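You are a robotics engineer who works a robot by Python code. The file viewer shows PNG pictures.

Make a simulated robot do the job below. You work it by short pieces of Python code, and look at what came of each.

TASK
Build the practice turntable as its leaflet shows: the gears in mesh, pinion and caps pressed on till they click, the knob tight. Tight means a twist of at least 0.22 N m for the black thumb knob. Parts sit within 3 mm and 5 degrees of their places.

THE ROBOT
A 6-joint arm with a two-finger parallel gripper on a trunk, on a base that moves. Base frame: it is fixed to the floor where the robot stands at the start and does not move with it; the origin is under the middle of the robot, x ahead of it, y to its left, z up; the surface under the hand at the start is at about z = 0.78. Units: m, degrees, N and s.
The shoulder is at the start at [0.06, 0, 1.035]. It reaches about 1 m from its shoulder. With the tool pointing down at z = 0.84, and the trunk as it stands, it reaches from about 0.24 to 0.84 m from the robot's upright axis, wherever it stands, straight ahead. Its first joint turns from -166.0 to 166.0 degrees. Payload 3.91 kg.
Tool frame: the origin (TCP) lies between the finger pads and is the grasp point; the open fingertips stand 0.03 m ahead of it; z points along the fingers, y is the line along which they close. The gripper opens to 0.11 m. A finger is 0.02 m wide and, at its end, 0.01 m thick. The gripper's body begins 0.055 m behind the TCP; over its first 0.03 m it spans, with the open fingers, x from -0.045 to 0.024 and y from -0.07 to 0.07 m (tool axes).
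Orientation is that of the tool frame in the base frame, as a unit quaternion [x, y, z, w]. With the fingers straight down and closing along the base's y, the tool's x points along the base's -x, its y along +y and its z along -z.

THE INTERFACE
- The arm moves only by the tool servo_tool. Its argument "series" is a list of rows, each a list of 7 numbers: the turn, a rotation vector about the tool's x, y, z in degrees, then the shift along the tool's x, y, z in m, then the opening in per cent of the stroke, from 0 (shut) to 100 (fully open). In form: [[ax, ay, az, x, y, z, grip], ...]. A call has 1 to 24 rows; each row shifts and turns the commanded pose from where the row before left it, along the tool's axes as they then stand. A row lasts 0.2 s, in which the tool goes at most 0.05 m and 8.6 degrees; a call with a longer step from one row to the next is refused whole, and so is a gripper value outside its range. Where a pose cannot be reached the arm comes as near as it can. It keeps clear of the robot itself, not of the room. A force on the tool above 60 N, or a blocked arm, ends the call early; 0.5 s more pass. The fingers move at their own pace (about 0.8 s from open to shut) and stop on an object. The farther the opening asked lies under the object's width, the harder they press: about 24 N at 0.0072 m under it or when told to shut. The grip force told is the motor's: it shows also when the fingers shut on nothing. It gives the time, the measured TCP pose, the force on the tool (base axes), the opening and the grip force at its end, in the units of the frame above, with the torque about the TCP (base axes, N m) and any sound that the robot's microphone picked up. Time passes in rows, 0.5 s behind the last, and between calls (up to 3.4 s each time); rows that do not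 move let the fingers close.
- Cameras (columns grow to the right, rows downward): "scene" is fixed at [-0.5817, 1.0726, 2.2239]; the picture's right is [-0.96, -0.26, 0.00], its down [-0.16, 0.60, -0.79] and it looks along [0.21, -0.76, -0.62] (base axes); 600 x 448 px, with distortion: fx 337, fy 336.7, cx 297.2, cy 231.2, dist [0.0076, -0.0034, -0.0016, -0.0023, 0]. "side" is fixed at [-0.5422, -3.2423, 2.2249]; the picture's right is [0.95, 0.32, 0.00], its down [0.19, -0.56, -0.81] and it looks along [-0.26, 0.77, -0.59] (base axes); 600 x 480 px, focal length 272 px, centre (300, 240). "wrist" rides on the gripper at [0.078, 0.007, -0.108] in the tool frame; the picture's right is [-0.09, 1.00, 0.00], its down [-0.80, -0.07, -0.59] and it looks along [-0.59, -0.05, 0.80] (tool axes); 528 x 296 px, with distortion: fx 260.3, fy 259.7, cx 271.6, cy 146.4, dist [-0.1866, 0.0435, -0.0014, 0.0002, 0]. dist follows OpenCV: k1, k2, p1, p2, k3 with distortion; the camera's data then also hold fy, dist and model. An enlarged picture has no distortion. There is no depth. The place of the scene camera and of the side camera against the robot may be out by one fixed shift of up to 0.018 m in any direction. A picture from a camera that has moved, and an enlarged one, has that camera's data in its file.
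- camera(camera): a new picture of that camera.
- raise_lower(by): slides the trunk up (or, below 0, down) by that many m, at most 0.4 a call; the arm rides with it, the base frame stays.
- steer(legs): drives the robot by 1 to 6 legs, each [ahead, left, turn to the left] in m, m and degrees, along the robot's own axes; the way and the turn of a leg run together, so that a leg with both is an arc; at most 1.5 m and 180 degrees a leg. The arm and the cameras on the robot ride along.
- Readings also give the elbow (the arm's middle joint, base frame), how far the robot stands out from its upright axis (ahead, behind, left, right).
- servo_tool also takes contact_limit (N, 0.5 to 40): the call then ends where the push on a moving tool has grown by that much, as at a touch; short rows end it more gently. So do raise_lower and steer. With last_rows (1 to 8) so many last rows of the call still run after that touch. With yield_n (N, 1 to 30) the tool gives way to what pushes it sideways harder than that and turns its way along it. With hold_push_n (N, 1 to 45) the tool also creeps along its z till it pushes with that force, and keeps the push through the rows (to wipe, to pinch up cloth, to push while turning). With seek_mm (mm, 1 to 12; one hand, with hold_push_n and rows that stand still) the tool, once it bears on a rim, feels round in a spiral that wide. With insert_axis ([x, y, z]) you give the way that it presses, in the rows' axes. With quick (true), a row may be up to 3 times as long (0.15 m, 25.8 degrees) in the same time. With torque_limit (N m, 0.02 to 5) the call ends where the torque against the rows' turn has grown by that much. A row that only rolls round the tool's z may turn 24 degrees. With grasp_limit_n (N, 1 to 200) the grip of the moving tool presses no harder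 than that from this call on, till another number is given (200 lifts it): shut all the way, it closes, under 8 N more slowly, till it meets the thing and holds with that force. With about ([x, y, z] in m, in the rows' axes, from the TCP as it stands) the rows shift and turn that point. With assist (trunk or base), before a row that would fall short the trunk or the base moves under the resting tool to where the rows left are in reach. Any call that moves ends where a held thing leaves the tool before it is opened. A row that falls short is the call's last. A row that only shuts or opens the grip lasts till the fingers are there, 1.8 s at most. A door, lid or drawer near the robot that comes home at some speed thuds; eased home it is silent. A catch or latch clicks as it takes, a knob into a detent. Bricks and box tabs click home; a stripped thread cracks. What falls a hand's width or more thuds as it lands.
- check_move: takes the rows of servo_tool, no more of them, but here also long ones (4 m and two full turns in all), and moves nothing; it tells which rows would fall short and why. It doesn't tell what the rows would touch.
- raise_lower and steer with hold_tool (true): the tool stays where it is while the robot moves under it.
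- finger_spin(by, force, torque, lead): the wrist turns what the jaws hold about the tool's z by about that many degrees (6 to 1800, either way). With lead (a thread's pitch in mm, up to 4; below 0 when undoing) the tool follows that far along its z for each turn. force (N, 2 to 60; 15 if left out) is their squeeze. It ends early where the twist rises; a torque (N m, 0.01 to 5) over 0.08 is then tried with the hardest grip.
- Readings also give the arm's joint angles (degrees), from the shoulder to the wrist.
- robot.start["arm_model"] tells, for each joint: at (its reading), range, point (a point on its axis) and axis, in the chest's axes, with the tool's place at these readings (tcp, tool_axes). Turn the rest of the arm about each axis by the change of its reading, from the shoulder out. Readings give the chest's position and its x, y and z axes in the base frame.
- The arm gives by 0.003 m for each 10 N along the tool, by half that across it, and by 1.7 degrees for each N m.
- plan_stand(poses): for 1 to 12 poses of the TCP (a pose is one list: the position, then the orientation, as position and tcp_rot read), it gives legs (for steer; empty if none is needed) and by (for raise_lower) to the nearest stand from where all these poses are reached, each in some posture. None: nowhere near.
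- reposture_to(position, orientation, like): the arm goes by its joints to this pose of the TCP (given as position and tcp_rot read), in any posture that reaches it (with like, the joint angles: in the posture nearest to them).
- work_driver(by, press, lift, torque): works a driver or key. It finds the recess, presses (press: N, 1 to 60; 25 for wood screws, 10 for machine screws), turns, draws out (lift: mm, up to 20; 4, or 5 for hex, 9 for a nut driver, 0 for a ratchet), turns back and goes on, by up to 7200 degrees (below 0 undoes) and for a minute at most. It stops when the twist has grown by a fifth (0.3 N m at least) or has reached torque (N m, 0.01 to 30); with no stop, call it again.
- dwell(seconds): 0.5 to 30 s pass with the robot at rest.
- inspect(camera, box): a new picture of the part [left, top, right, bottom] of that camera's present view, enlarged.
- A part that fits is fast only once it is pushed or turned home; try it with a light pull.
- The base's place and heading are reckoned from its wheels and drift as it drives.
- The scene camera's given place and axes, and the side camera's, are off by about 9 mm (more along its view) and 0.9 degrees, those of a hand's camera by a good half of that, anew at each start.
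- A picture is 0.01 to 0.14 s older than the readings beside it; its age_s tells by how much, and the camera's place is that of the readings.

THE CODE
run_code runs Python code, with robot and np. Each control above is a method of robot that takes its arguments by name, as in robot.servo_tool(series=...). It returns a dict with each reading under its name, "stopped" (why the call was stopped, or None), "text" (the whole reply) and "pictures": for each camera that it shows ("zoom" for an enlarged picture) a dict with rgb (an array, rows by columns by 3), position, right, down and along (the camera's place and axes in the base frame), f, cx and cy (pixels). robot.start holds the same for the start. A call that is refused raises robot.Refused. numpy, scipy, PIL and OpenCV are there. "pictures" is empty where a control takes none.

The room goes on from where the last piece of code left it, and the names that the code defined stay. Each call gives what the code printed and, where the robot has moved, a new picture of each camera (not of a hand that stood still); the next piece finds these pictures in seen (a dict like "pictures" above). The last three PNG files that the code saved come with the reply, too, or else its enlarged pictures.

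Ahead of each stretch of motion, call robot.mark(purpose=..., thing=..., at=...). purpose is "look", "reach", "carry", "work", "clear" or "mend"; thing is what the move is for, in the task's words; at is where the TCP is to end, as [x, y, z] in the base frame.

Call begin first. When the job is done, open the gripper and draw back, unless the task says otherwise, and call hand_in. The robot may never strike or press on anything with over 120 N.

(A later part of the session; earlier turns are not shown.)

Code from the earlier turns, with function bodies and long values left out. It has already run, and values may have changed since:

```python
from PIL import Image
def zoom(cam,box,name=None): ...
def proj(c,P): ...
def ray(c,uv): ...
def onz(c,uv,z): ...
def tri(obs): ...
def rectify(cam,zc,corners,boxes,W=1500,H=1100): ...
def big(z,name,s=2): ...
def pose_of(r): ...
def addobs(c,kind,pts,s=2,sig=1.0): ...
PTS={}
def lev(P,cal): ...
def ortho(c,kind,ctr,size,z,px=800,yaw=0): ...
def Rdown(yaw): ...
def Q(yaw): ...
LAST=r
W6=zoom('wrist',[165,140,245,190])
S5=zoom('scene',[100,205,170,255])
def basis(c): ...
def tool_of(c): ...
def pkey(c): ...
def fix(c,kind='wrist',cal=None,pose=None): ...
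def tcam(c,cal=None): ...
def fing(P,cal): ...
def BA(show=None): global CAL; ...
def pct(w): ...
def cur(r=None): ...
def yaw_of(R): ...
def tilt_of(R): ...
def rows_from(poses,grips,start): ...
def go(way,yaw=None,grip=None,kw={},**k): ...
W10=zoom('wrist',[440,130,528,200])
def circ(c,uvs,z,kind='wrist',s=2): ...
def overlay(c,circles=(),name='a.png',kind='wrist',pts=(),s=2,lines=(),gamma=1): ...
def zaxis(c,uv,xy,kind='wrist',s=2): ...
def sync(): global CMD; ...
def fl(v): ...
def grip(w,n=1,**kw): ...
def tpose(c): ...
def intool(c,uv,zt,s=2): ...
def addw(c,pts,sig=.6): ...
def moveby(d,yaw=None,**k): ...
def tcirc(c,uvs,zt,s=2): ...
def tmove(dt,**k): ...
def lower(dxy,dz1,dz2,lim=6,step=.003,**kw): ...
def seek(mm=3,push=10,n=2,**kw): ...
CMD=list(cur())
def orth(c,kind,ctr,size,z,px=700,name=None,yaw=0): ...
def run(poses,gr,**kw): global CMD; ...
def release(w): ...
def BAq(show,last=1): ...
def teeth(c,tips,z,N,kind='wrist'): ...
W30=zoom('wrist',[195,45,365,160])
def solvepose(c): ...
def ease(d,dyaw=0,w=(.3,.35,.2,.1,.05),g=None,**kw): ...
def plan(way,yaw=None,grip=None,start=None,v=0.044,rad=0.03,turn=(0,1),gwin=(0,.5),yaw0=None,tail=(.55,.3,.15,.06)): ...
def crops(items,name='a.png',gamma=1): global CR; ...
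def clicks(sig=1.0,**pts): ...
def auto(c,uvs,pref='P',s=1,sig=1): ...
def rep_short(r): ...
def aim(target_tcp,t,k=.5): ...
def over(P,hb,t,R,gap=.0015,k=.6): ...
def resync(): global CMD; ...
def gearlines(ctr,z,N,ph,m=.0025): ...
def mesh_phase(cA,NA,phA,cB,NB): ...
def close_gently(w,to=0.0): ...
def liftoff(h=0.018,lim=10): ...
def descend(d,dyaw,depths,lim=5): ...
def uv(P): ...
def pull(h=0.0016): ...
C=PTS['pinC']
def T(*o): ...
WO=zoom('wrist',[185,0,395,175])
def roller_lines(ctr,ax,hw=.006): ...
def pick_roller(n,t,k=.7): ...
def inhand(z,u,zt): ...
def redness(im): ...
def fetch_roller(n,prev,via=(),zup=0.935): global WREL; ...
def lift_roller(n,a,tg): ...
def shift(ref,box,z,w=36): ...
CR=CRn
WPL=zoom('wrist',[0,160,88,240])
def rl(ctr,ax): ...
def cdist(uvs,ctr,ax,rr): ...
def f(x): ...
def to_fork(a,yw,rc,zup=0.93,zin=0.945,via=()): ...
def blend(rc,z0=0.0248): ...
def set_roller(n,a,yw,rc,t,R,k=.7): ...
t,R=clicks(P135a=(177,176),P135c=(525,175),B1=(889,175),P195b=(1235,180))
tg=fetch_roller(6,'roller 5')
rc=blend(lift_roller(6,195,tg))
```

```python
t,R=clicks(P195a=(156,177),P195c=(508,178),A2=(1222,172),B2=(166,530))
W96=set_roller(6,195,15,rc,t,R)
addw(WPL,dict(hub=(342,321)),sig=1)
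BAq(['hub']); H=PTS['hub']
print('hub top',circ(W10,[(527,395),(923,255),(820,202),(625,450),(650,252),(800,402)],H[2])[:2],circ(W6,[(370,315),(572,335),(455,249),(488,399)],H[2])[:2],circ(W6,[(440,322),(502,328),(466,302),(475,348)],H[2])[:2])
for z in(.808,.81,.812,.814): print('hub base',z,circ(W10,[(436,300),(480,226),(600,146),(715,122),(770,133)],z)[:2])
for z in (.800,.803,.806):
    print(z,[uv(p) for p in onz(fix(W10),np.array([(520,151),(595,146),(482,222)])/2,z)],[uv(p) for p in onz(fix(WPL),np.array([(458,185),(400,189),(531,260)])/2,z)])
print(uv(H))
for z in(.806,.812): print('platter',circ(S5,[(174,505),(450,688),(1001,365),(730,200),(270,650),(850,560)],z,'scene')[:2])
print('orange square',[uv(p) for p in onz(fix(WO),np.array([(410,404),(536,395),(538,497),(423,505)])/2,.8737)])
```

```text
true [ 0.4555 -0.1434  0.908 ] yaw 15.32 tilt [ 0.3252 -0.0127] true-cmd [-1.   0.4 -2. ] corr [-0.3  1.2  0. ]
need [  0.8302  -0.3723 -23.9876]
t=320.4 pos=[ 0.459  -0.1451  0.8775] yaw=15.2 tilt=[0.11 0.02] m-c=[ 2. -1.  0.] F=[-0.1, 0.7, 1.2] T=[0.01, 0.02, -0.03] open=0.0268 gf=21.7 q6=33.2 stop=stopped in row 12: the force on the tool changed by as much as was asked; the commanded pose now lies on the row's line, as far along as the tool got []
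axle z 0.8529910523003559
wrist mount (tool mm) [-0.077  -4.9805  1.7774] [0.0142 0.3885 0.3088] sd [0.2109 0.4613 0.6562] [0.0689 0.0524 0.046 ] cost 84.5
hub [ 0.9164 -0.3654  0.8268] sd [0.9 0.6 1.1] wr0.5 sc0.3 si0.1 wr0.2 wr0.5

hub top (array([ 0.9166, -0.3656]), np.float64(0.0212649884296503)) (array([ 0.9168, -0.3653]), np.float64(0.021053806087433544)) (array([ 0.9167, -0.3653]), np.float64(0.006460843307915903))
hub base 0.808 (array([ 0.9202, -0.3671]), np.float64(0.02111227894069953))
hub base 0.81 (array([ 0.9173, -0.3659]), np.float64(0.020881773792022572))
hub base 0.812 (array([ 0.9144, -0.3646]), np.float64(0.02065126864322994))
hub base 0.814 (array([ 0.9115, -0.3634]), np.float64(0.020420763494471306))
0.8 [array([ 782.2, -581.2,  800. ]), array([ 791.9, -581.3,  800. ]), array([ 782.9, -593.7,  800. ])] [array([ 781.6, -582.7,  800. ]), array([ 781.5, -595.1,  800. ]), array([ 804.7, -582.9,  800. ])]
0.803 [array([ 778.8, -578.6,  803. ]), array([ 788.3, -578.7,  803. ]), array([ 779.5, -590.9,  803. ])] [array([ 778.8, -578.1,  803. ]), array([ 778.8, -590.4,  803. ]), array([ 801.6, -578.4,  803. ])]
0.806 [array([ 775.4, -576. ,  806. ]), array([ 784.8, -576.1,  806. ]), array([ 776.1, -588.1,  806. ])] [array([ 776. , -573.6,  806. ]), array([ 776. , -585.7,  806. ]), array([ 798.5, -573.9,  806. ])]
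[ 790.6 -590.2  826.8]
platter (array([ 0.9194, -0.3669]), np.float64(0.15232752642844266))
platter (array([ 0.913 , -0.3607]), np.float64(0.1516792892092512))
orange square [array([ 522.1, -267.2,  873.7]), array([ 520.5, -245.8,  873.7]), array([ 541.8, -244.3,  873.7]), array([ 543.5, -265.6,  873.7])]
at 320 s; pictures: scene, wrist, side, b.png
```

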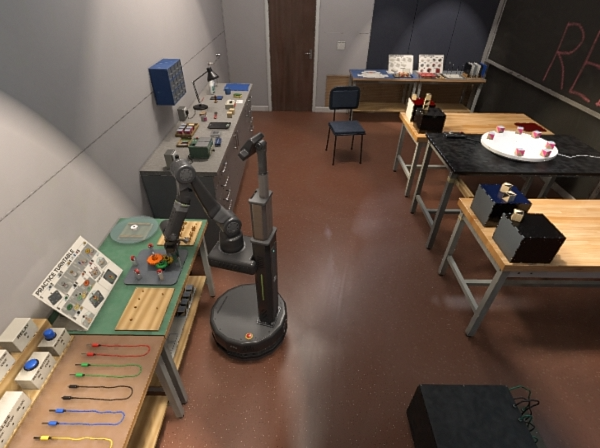

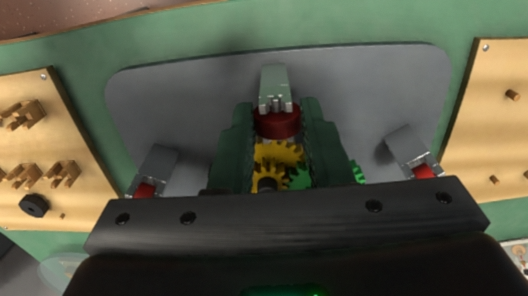

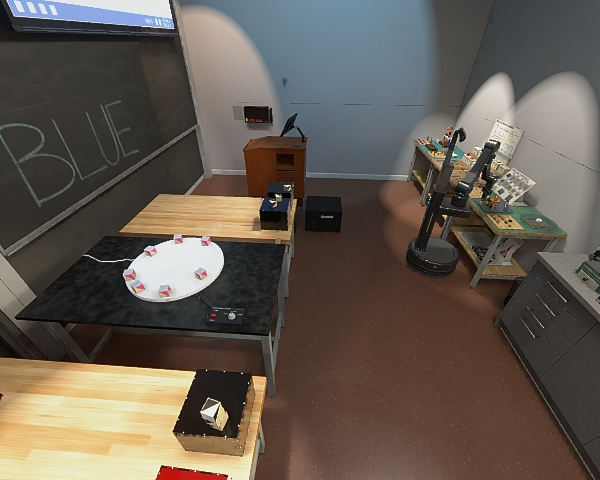

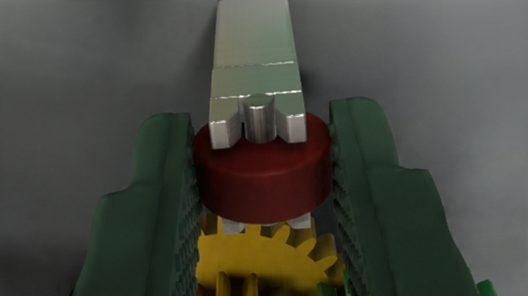

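```python
robot.mark(purpose='clear',thing='roller 6',at=[0.457,-0.144,0.92])
r=grip(0.041)
tgt=[H[0],H[1],0.872]
po,gr=plan([[*CMD[0][:2],0.94],[H[0]-.005,H[1]+.002,0.93],tgt],15,0.055,gwin=(.3,1),rad=.03)
print(robot.check_move(series=rows_from(po,gr,CMD))['text'])
robot.mark(purpose='reach',thing='platter',at=fl(tgt))
r=run(po,gr)
W97=zoom('wrist',[215,55,345,160]); big(W97,'b.png'); big(zoom('scene',[125,235,190,290]),'a.png')
```

```text
t=321.7 pos=[ 0.4577 -0.1451  0.8771] yaw=15.2 tilt=[ 0.13 -0.1 ] m-c=[ 0.7 -1.  -0.4] F=[0.8, -0.3, -0.9] T=[0.01, 0.01, 0.05] open=0.0418 gf=0.1 q6=33.1 stop=None ['mean force: [-0.06, 0.17, 0.36]']
every row is in reach
t=326.3 pos=[ 0.9184 -0.3663  0.8704] yaw=15.2 tilt=[-0.07 -0.36] m-c=[ 2.  -0.9 -1.6] F=[-0.3, 0.4, 0.6] T=[0.01, -0.01, 0.02] open=0.0545 gf=0.0 q6=-11.8 stop=None []
at 326 s; pictures: scene, wrist, side, b.png, a.png
```

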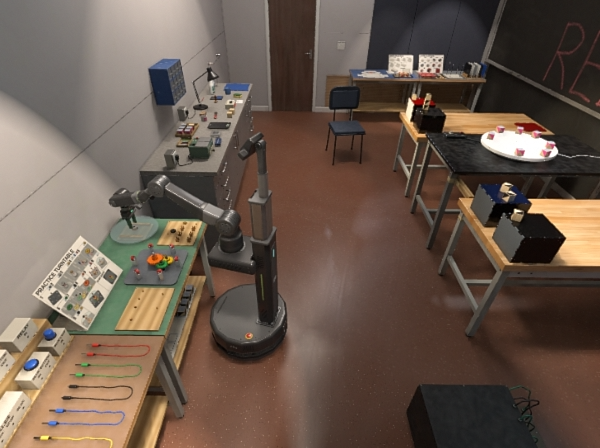

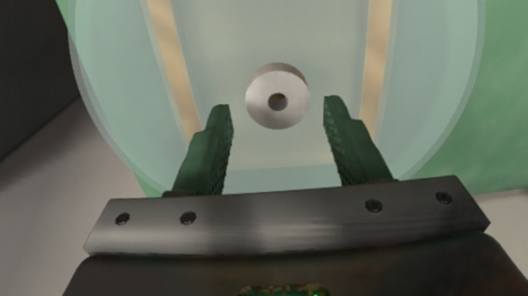

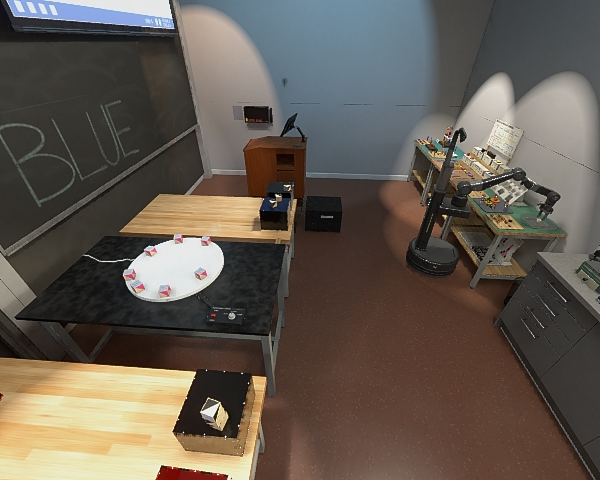

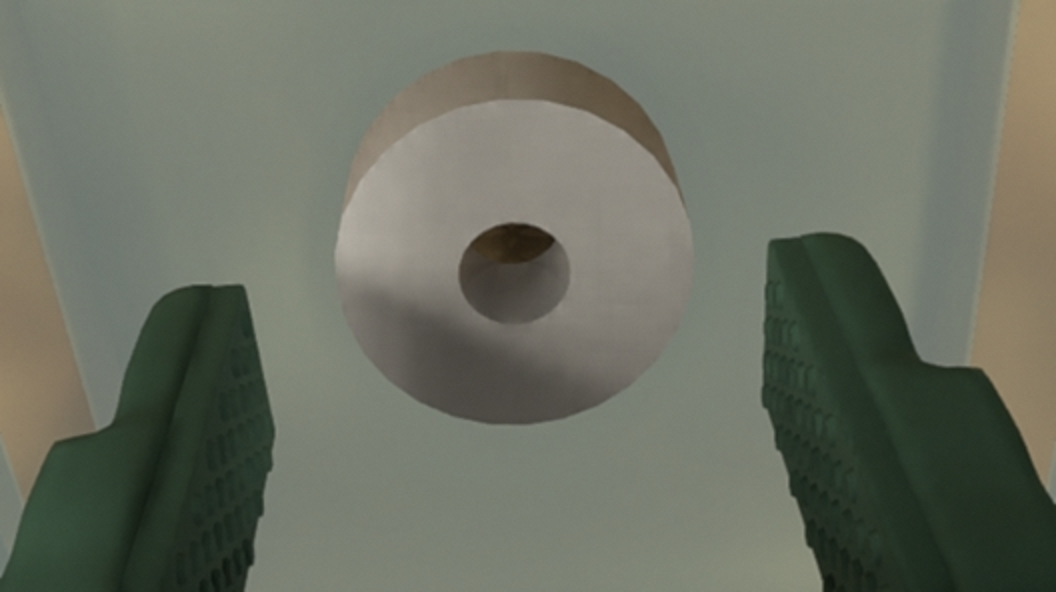

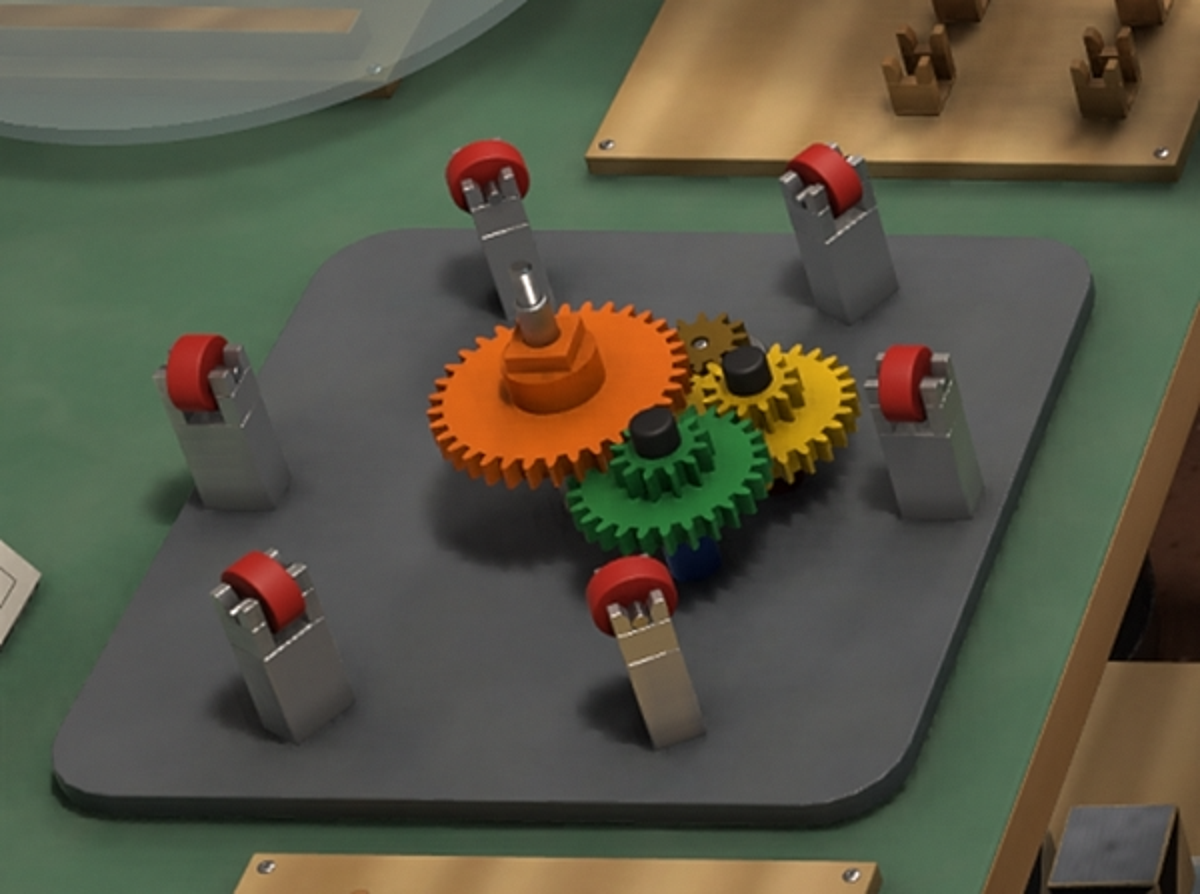

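```python
rim=[(335,262),(694,255),(517,98),(514,425),(385,148),(645,143),(385,378),(643,378)]
for zt in(.043,.044,.045): print(zt,tcirc(W97,rim,zt)[:2])
t,R=tool_of(W97); t[2]=(t[2]+LAST['position'][2])/2
e=intool(W97,[(514,273)],t[2]-H[2])[0]; t=H-R@e; print(e,'true-cmd',(t-CMD[0])*1e3)
g=np.array([H[0],H[1],0.8448])
robot.mark(purpose='reach',thing='platter',at=fl(g))
r=ease(aim(g,t,.7))
r=close_gently(0.042,0.0)
assert not r['stopped'] and 0.038<r['opening']<0.044
W98=zoom('wrist',[215,65,345,170]); tg=(tool_of(W98)[0]+r['position'])/2; print(tg,yaw_of(tool_of(W98)[1]))
robot.mark(purpose='carry',thing='platter',at=[float(C[0]),float(C[1]),0.908])
r=liftoff(0.018,lim=16)
W99=zoom('wrist',[215,65,345,170]); Image.fromarray(np.concatenate([W98['rgb'],W99['rgb']],1)).save('b.png'); big(zoom('side',[510,195,560,235]),'a.png',1)
```

```text
0.043 (array([1.73, 1.04]), np.float64(21.03))
0.044 (array([1.22, 1.03]), np.float64(21.17))
0.045 (array([0.72, 1.02]), np.float64(21.31))
[0.0013 0.0009 0.044 ] true-cmd [ 1.4948 -0.3552 -1.212 ]
t=327.6 pos=[ 0.9174 -0.3648  0.8464] yaw=15.2 tilt=[-0.18 -0.37] m-c=[2.  0.4 0.8] F=[-0.5, 0.6, -0.1] T=[0.01, -0.04, 0.0] open=0.0545 gf=0.0 q6=-11.7 stop=None []
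t=329.4 pos=[ 0.917  -0.3649  0.8462] yaw=15.2 tilt=[ 0.03 -0.23] m-c=[1.6 0.3 0.6] F=[0.7, -3.1, -0.2] T=[0.03, -0.04, -0.02] open=0.042 gf=24.0 q6=-11.7 stop=None ['mean force: [0.67, -1.59, 0.27]']
[ 0.9162 -0.3644  0.8461] 15.32478157515275
t=331.0 pos=[ 0.9158 -0.3662  0.8631] yaw=15.2 tilt=[-0.08 -0.24] m-c=[ 0.4 -1.  -0.5] F=[-0.1, -0.6, -6.6] T=[0.0, -0.03, 0.01] open=0.042 gf=23.6 q6=-11.8 stop=None []
at 331 s; pictures: scene, wrist, side, b.png, a.png
```

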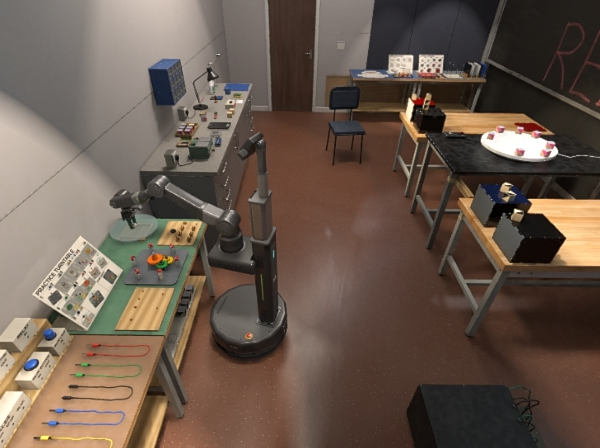

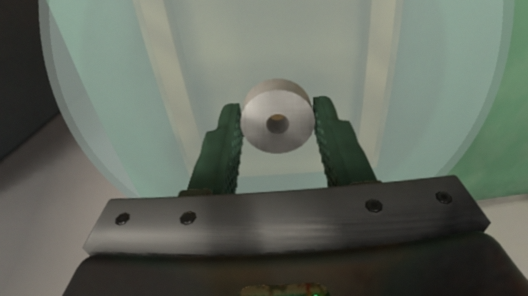

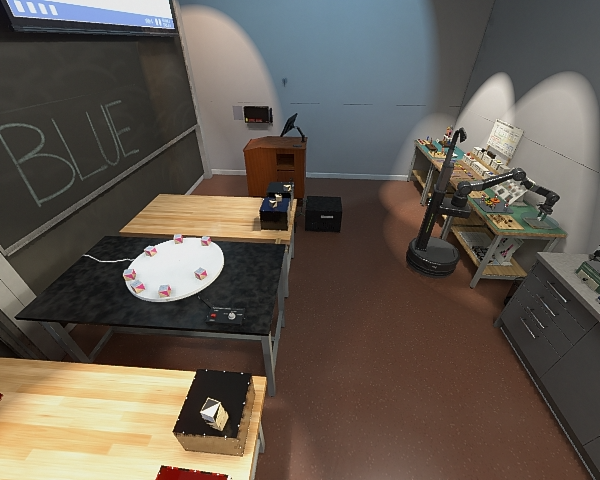

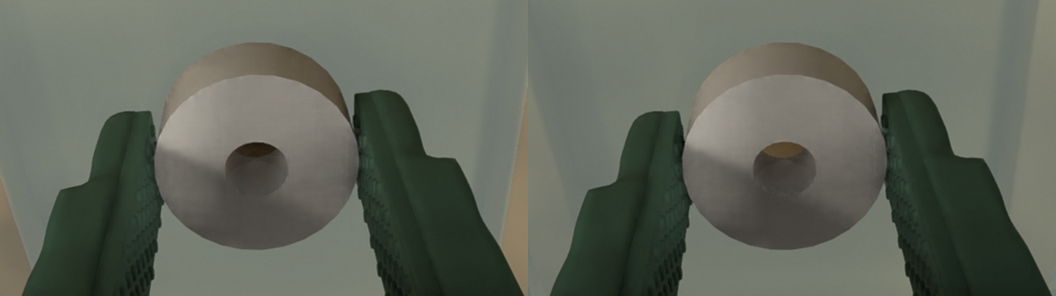

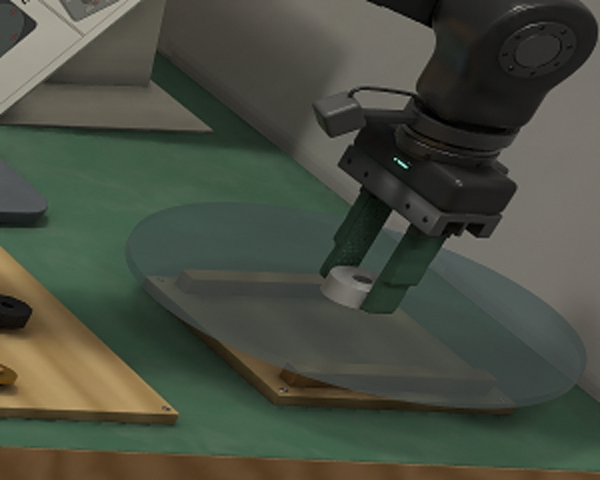

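```python
h=intool(W99,[(512,338)],0.0193)[0]; print(h)
hb=np.array([h[0],h[1],0.0434]); yw=19.4
tgt=C+[0,0,0.013]-Rdown(yw)@hb
r=go([[*CMD[0][:2],0.98],[tgt[0]+.004,tgt[1]-.003,0.985],tgt],yw,v=.028,rad=.04,turn=(.3,.8))
assert r['opening']>0.038
W100=zoom('wrist',[215,65,345,170]); big(W100,'b.png',1); big(zoom('scene',[120,230,190,290]),'c.png',1); crops(['A1','B1','shaft','P315a','P75a'],gamma=1)
```

```text
[-0.0001 -0.0001  0.0193]
t=336.6 pos=[ 0.5817 -0.1094  0.9606] yaw=19.7 tilt=[ 0.17 -0.32] m-c=[ 1.3  1.1 -2.6] F=[-0.2, -0.1, -6.9] T=[0.01, -0.01, -0.01] open=0.042 gf=23.7 q6=19.9 stop=None []
at 337 s; pictures: scene, wrist, side, b.png, c.png, a.png
```

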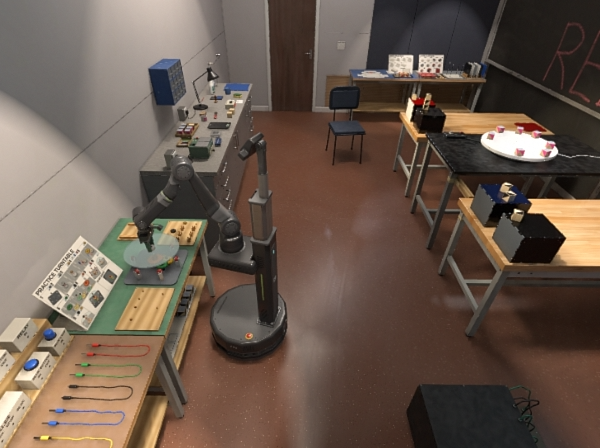

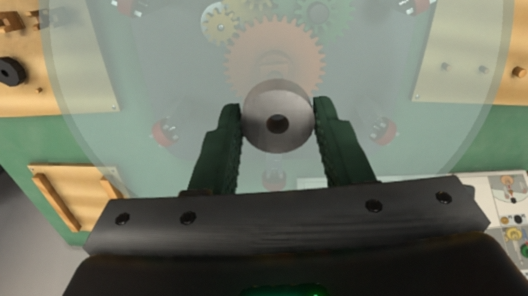

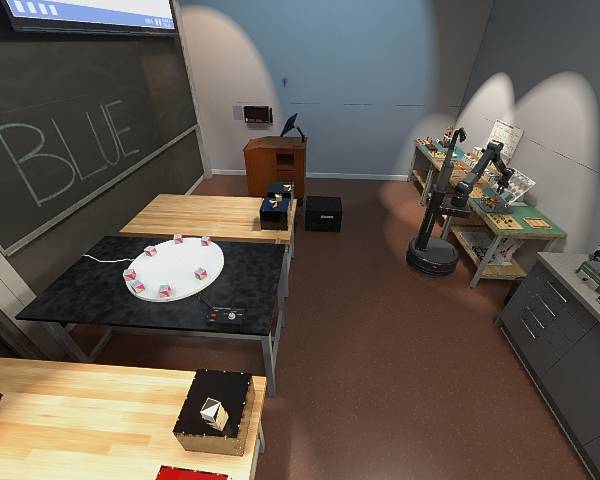

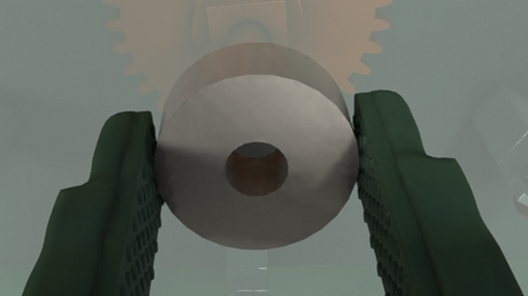

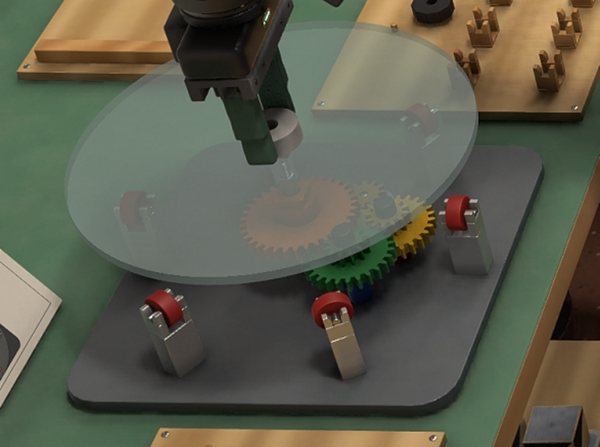

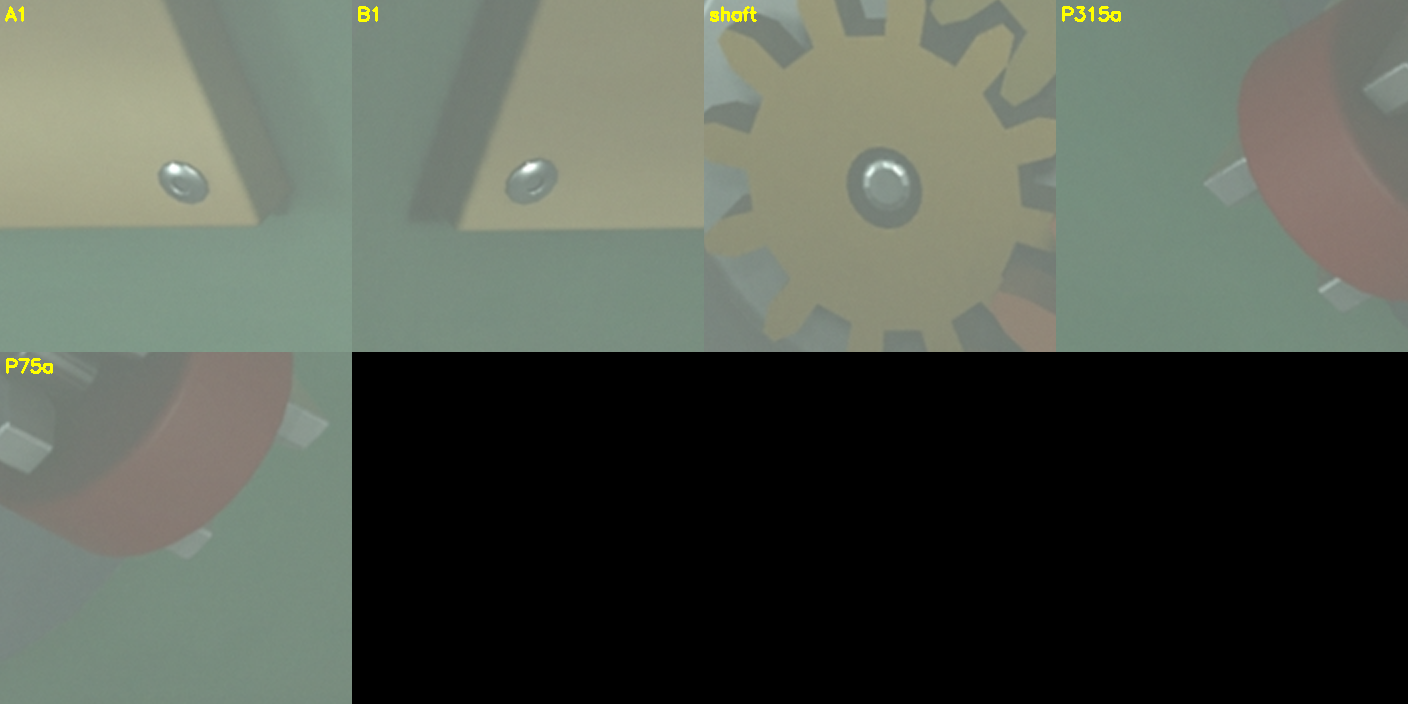

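```python
t,R=clicks(A1=(182,183),B1=(532,182),shaft=(886,185))
print('need',(C-(t+R@hb))*1e3,yaw_of(R))
sq=onz(fix(W100),np.array([(207,7),(285,1)]),0.8737); print('square yaw',np.degrees(np.arctan2(*(sq[1]-sq[0])[1::-1]))-90)
d=over(C,hb,t,R,k=.8); print(d*1e3)
r=descend(d,0,[.005,.009,.013,.018,.022,.024,.026,.028,.031,.033,.035,.037,.039,.041,.043,.045,.047],lim=6)
z=zoom('wrist',[215,65,345,170]); big(z,'b.png',1); print('disc bottom',(tool_of(z)[0][2]+r['position'][2])/2-hb[2]); big(zoom('side',[478,185,528,225]),'a.png',2)
```

```text
true [ 0.5805 -0.1097  0.9604] yaw 19.74 tilt [ 0.1952 -0.152 ] true-cmd [ 0.1  0.8 -2.7] corr [-0.5 -0.4 -0.1]
need [ -0.2511  -0.6887 -10.2852] 19.73575677665511
square yaw 18.92556527253923
[-0.2305 -0.5281 -8.7852]
t=341.2 pos=[ 0.5827 -0.1115  0.9086] yaw=19.7 tilt=[ 0.15 -0.21] m-c=[ 2.5 -0.5  0. ] F=[0.2, 0.0, -5.8] T=[0.09, 0.0, 0.01] open=0.042 gf=23.3 q6=19.7 stop=stopped in row 19: the force on the tool changed by as much as was asked; the commanded pose now lies on the row's line, as far along as the tool got []
disc bottom 0.8655479330163464
at 341 s; pictures: scene, wrist, side, b.png, a.png
```

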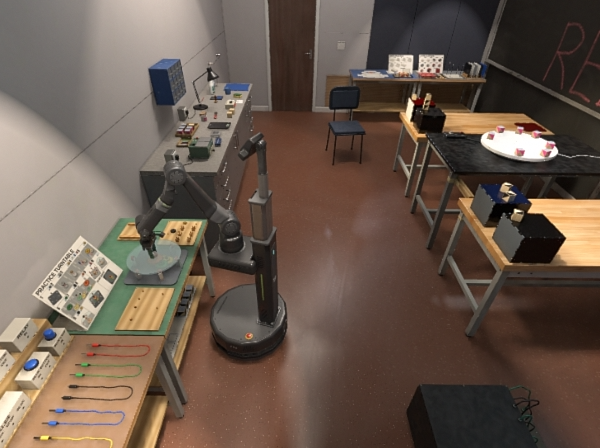

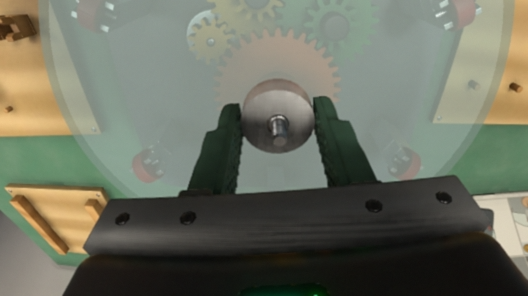

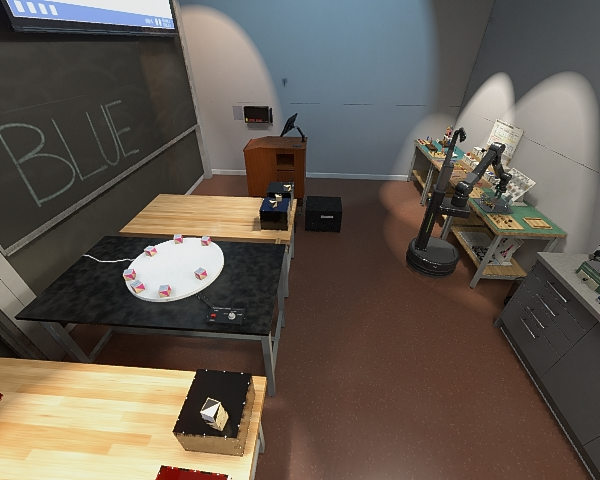

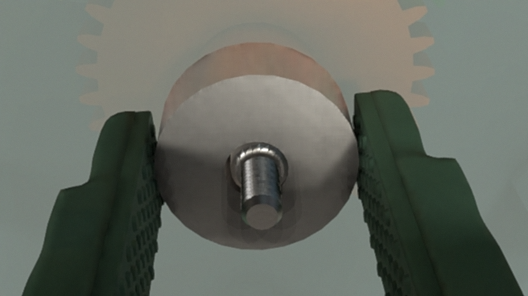

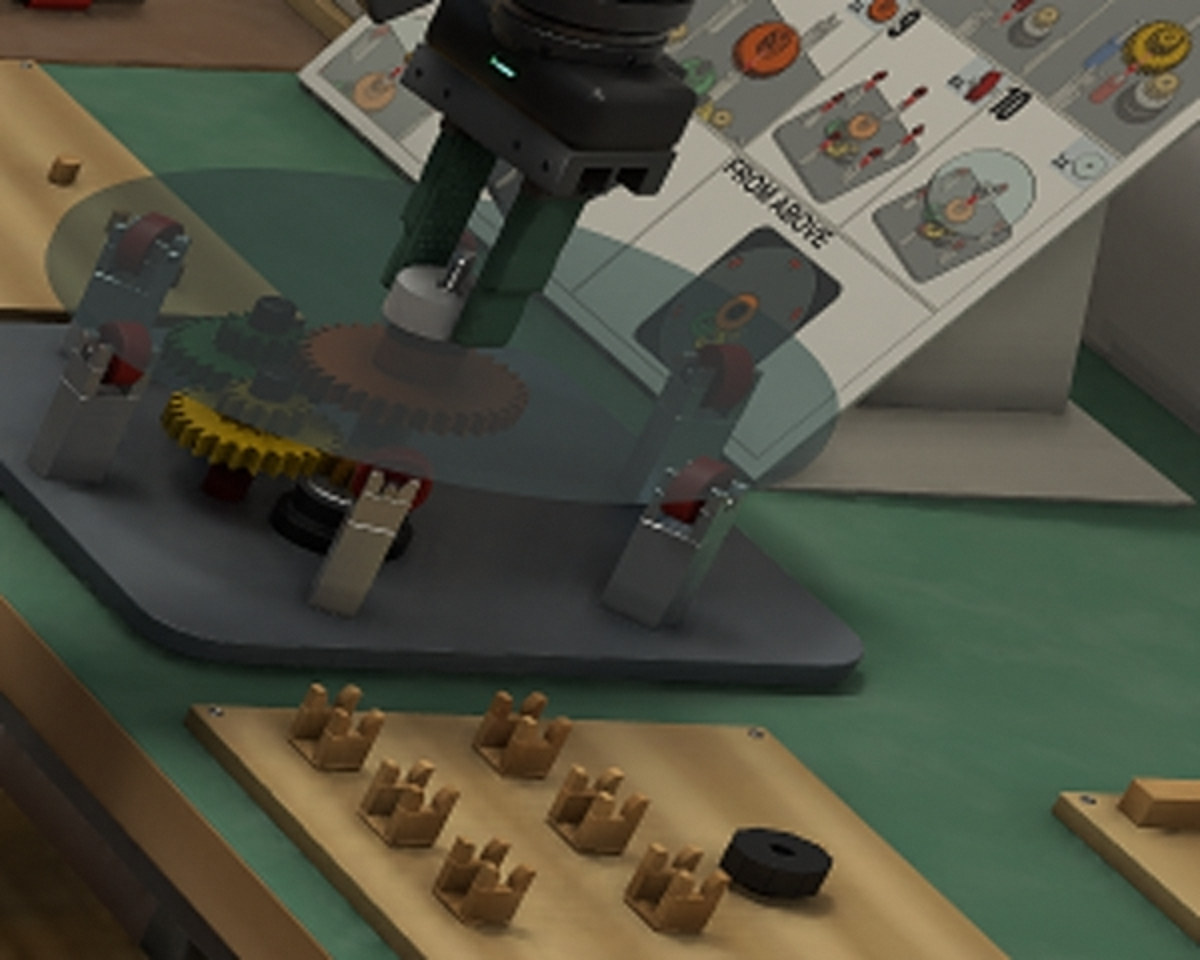

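```python
robot.mark(purpose='clear',thing='platter',at=[0.581,-0.111,0.95])
r=grip(0.054)
WH=zoom('wrist',[225,75,335,165]); crops(['pinC','A1','B1','shaft'],'d.png'); CRb=CR; big(WH,'c.png')
p=PTS['washer']; tgt=[p[0],p[1],0.846]
robot.mark(purpose='reach',thing='washer',at=fl(tgt))
r=go([[*CMD[0][:2],0.965],[p[0]-.001,p[1]+.006,0.94],tgt],15,0.040,gwin=(.3,1),rad=.03)
W101=zoom('wrist',[225,65,330,150]); big(W101,'b.png')
```

```text
t=341.9 pos=[ 0.5828 -0.112   0.909 ] yaw=19.7 tilt=[ 0.04 -0.23] m-c=[ 2.6 -1.   0.4] F=[1.1, -0.1, -1.0] T=[-0.06, -0.03, 0.01] open=0.0537 gf=0.0 q6=19.6 stop=None ['mean force: [-0.39, 0.43, -1.9]']
t=346.2 pos=[ 0.6415 -0.5321  0.848 ] yaw=15.3 tilt=[-0.1  -0.13] m-c=[ 2.4 -0.6  2. ] F=[-0.3, 0.4, 0.8] T=[0.0, 0.01, 0.01] open=0.0395 gf=0.2 q6=-30.3 stop=None []
at 346 s; pictures: scene, wrist, side, d.png, c.png, b.png
```

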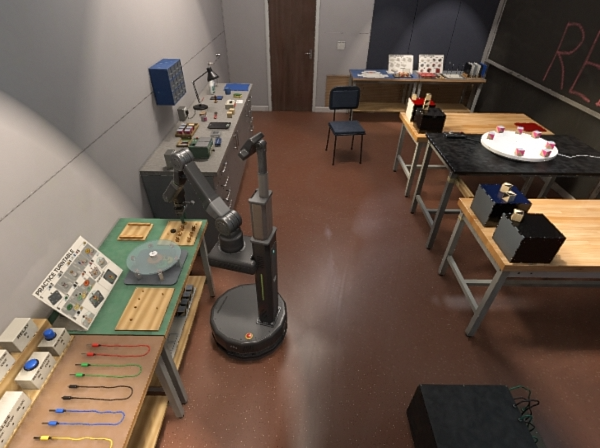

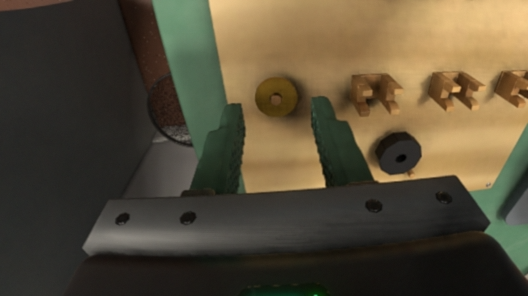

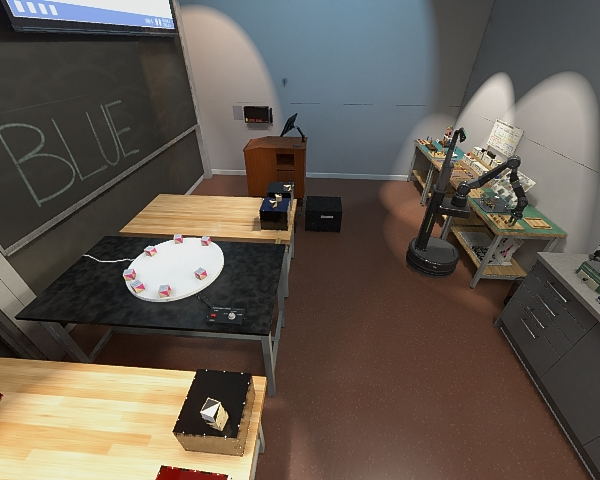

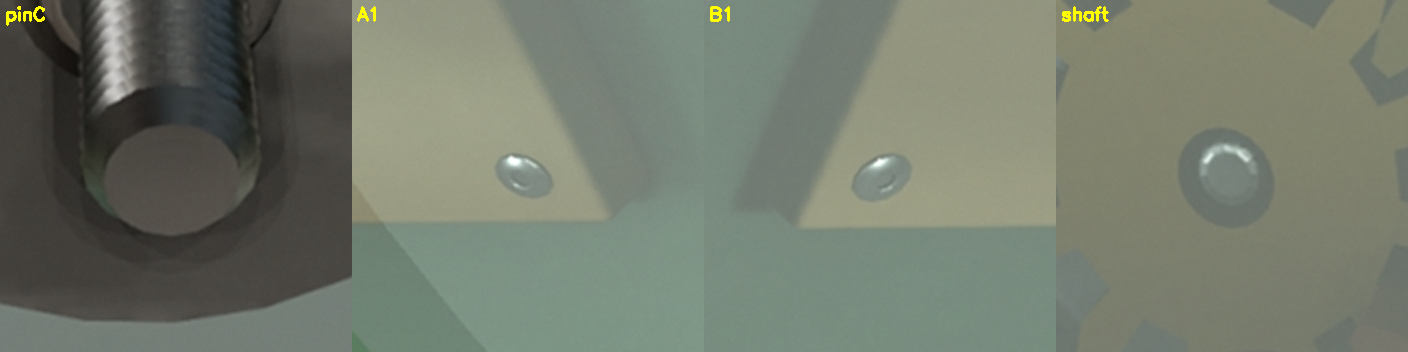

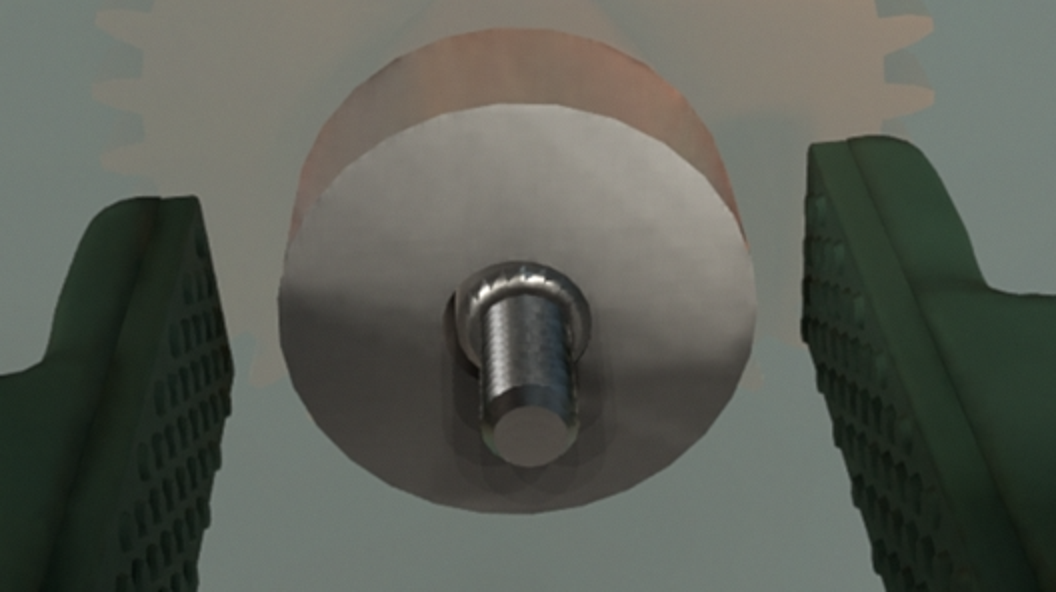

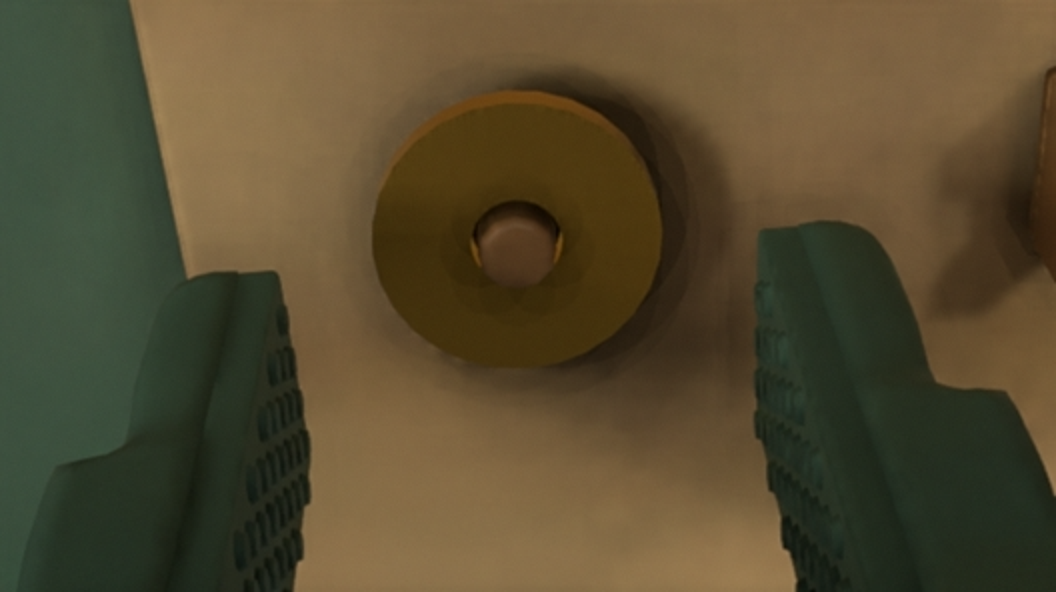

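```python
CR=CRb; _=clicks(pinC=(172,180),A1=(523,176),B1=(883,178),shaft=(1228,176))
for z in(.888,.889,.890): print('hub top',z,circ(WH,[(279,310),(756,300),(520,103),(520,514),(345,170),(690,165),(345,453),(690,450)],z)[:2],C)
CMD[0]=CMD[0]+[0.0015,-0.0003,0.001]
crops(['knob','A1'],gamma=.7)
addw(W101,dict(washer=(517,256))); t,R=solvepose(W101); print(t)
for z in(.798,.799,.80,.801): print(z,circ(W101,[(373,238),(662,230),(517,103),(517,368),(415,143),(618,137),(415,330),(620,326)],z)[:2],circ(W30,[(836,222),(950,312),(870,283),(1030,268),(880,120),(975,78)],z)[:2])
for z in(.795,.796,.797): print('under',z,circ(W101,[(390,166),(440,112),(517,90),(600,113),(645,165)],z)[:2])
print(PTS['washer'])
```

```text
true [ 0.5809 -0.1115  0.9091] yaw 19.72 tilt [ 0.1704 -0.1786] true-cmd [-58.2 419.9  63.1] corr [ 0.2  0.3 -0.6]
hub top 0.888 (array([ 0.5819, -0.1107]), np.float64(0.021231577554436668)) [ 0.5806 -0.1105  0.9068]
hub top 0.889 (array([ 0.5813, -0.1109]), np.float64(0.021064786152713653)) [ 0.5806 -0.1105  0.9068]
hub top 0.89 (array([ 0.5808, -0.1111]), np.float64(0.020897994751014937)) [ 0.5806 -0.1105  0.9068]
[ 0.6407 -0.5307  0.8482]
0.798 (array([ 0.6399, -0.5312]), np.float64(0.014043900653372793)) (array([ 0.6398, -0.5334]), np.float64(0.013999027826372159))
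0.799 (array([ 0.6395, -0.5313]), np.float64(0.013954346711569457)) (array([ 0.6395, -0.5329]), np.float64(0.013899958068608212))
0.8 (array([ 0.639 , -0.5314]), np.float64(0.013864792769857833)) (array([ 0.6393, -0.5324]), np.float64(0.013800888310810094))
0.801 (array([ 0.6385, -0.5315]), np.float64(0.01377523882810471)) (array([ 0.6391, -0.5318]), np.float64(0.01370181855307227))
under 0.795 (array([ 0.6396, -0.5312]), np.float64(0.013780865797706038))
under 0.796 (array([ 0.6391, -0.5313]), np.float64(0.0136946386909594))
under 0.797 (array([ 0.6387, -0.5315]), np.float64(0.01360841158413142))
[ 0.6391 -0.5315  0.8028]
at 346 s; pictures: a.png
```

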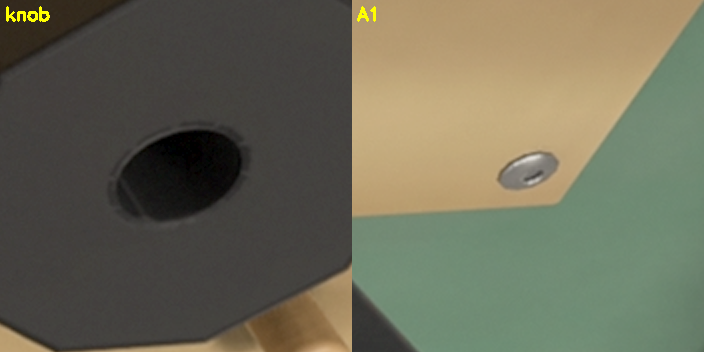

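```python
t,R=clicks(knob=(180,175),A1=(528,172))
p=np.array([0.6391,-0.5315,0.800]); g=np.array([p[0],p[1],0.8252])
robot.mark(purpose='reach',thing='washer',at=fl(g))
d=aim(g,t,.7); d[2]=g[2]-t[2]
r=ease(d)
W102=zoom('wrist',[225,75,330,160]); big(W102,'b.png'); crops(['washer','knob','A1'],gamma=.7)
```

```text
true [ 0.6415 -0.5308  0.8468] yaw 15.32 tilt [-0.0942 -0.0663] true-cmd [ 0.8  1.  -0.2] corr [ 0.7  1.  -1.3]
t=347.7 pos=[ 0.6392 -0.5318  0.8239] yaw=15.3 tilt=[-0.1  -0.13] m-c=[ 0.7  0.4 -1.5] F=[-0.4, 0.0, 0.1] T=[-0.03, -0.04, 0.01] open=0.0395 gf=0.1 q6=-30.4 stop=None []
at 348 s; pictures: scene, wrist, side, b.png, a.png
```

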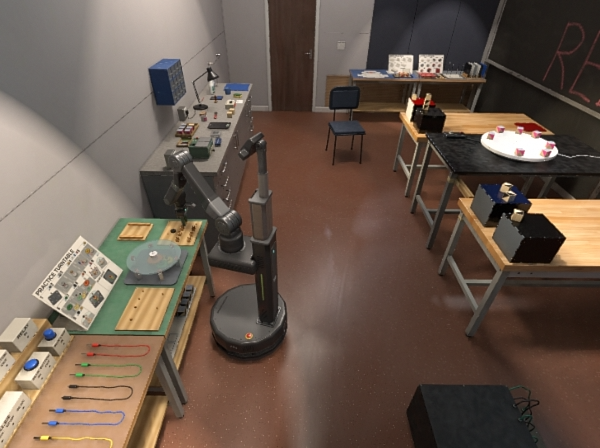

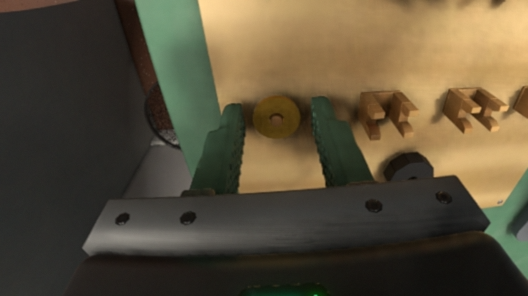

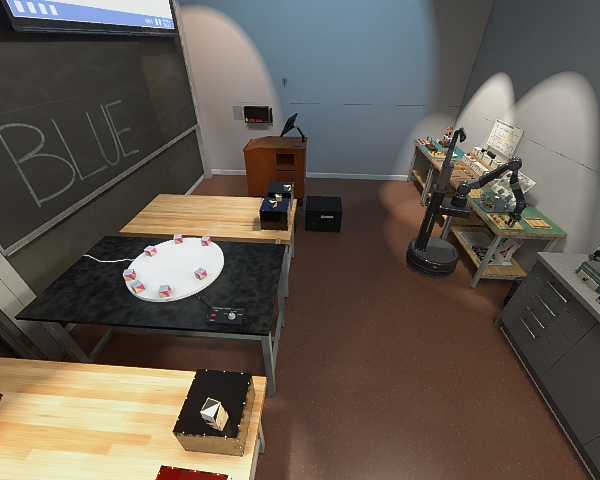

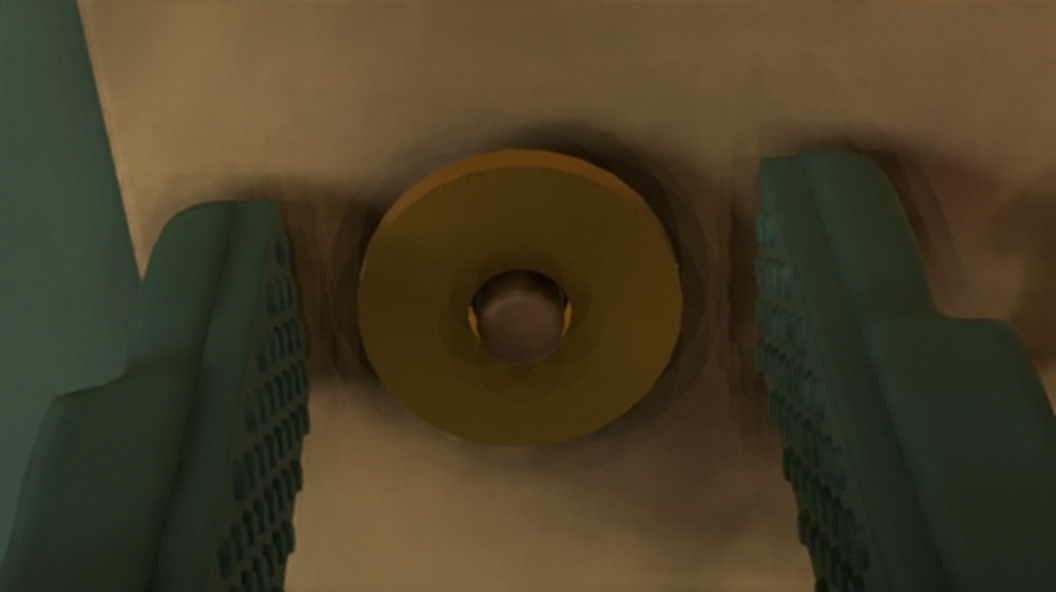

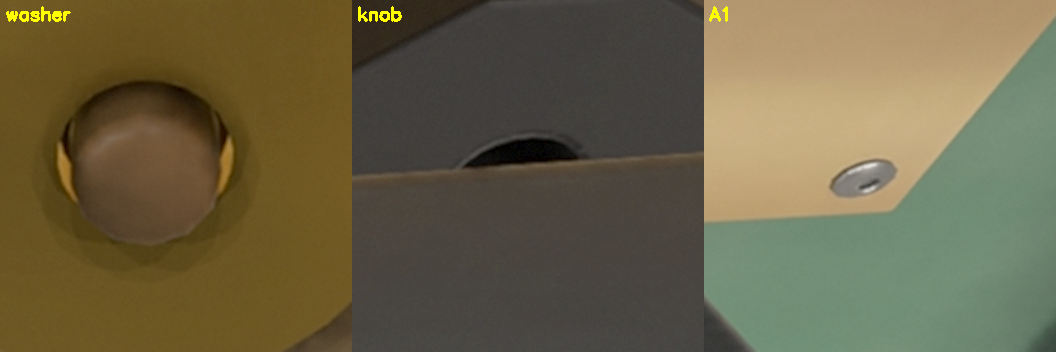

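```python
t,R=clicks(washer=(147,183),A1=(865,179))
wr=[(358,305),(682,298),(520,166),(520,447),(405,206),(635,200),(405,405),(635,400)]
for zt in(.024,.025,.026): print(zt,tcirc(W102,wr,zt)[:2])
r=close_gently(0.028,0.016)
assert not r['stopped'] and 0.024<r['opening']<0.03
W103=zoom('wrist',[225,75,330,160])
robot.mark(purpose='carry',thing='washer',at=[float(C[0]),float(C[1]),0.921])
r=liftoff(0.010,lim=6)
W104=zoom('wrist',[225,75,330,160]); big(W104,'b.png'); big(W103,'a.png',1)
```

```text
true [ 0.6392 -0.5309  0.8244] yaw 15.34 tilt [-0.0783 -0.0873] true-cmd [ 0.7  1.3 -1. ] corr [-0.5  1.4 -0.1]
0.024 (array([ 0.38, -0.52]), np.float64(13.76))
0.025 (array([-0.21, -0.54]), np.float64(13.86))
0.026 (array([-0.8 , -0.56]), np.float64(13.97))
t=349.4 pos=[ 0.6387 -0.532   0.8242] yaw=15.4 tilt=[ 0.13 -0.1 ] m-c=[ 0.2  0.2 -1.2] F=[-1.7, -2.5, -0.2] T=[0.0, 0.02, 0.0] open=0.0271 gf=24.0 q6=-30.6 stop=None ['mean force: [0.09, -0.93, 0.25]']
t=350.6 pos=[ 0.6403 -0.5333  0.8347] yaw=15.4 tilt=[0.23 0.03] m-c=[ 1.8 -1.1 -0.7] F=[-1.4, 0.2, -0.6] T=[0.0, 0.0, 0.0] open=0.027 gf=23.3 q6=-30.7 stop=None []
at 351 s; pictures: scene, wrist, side, b.png, a.png
```

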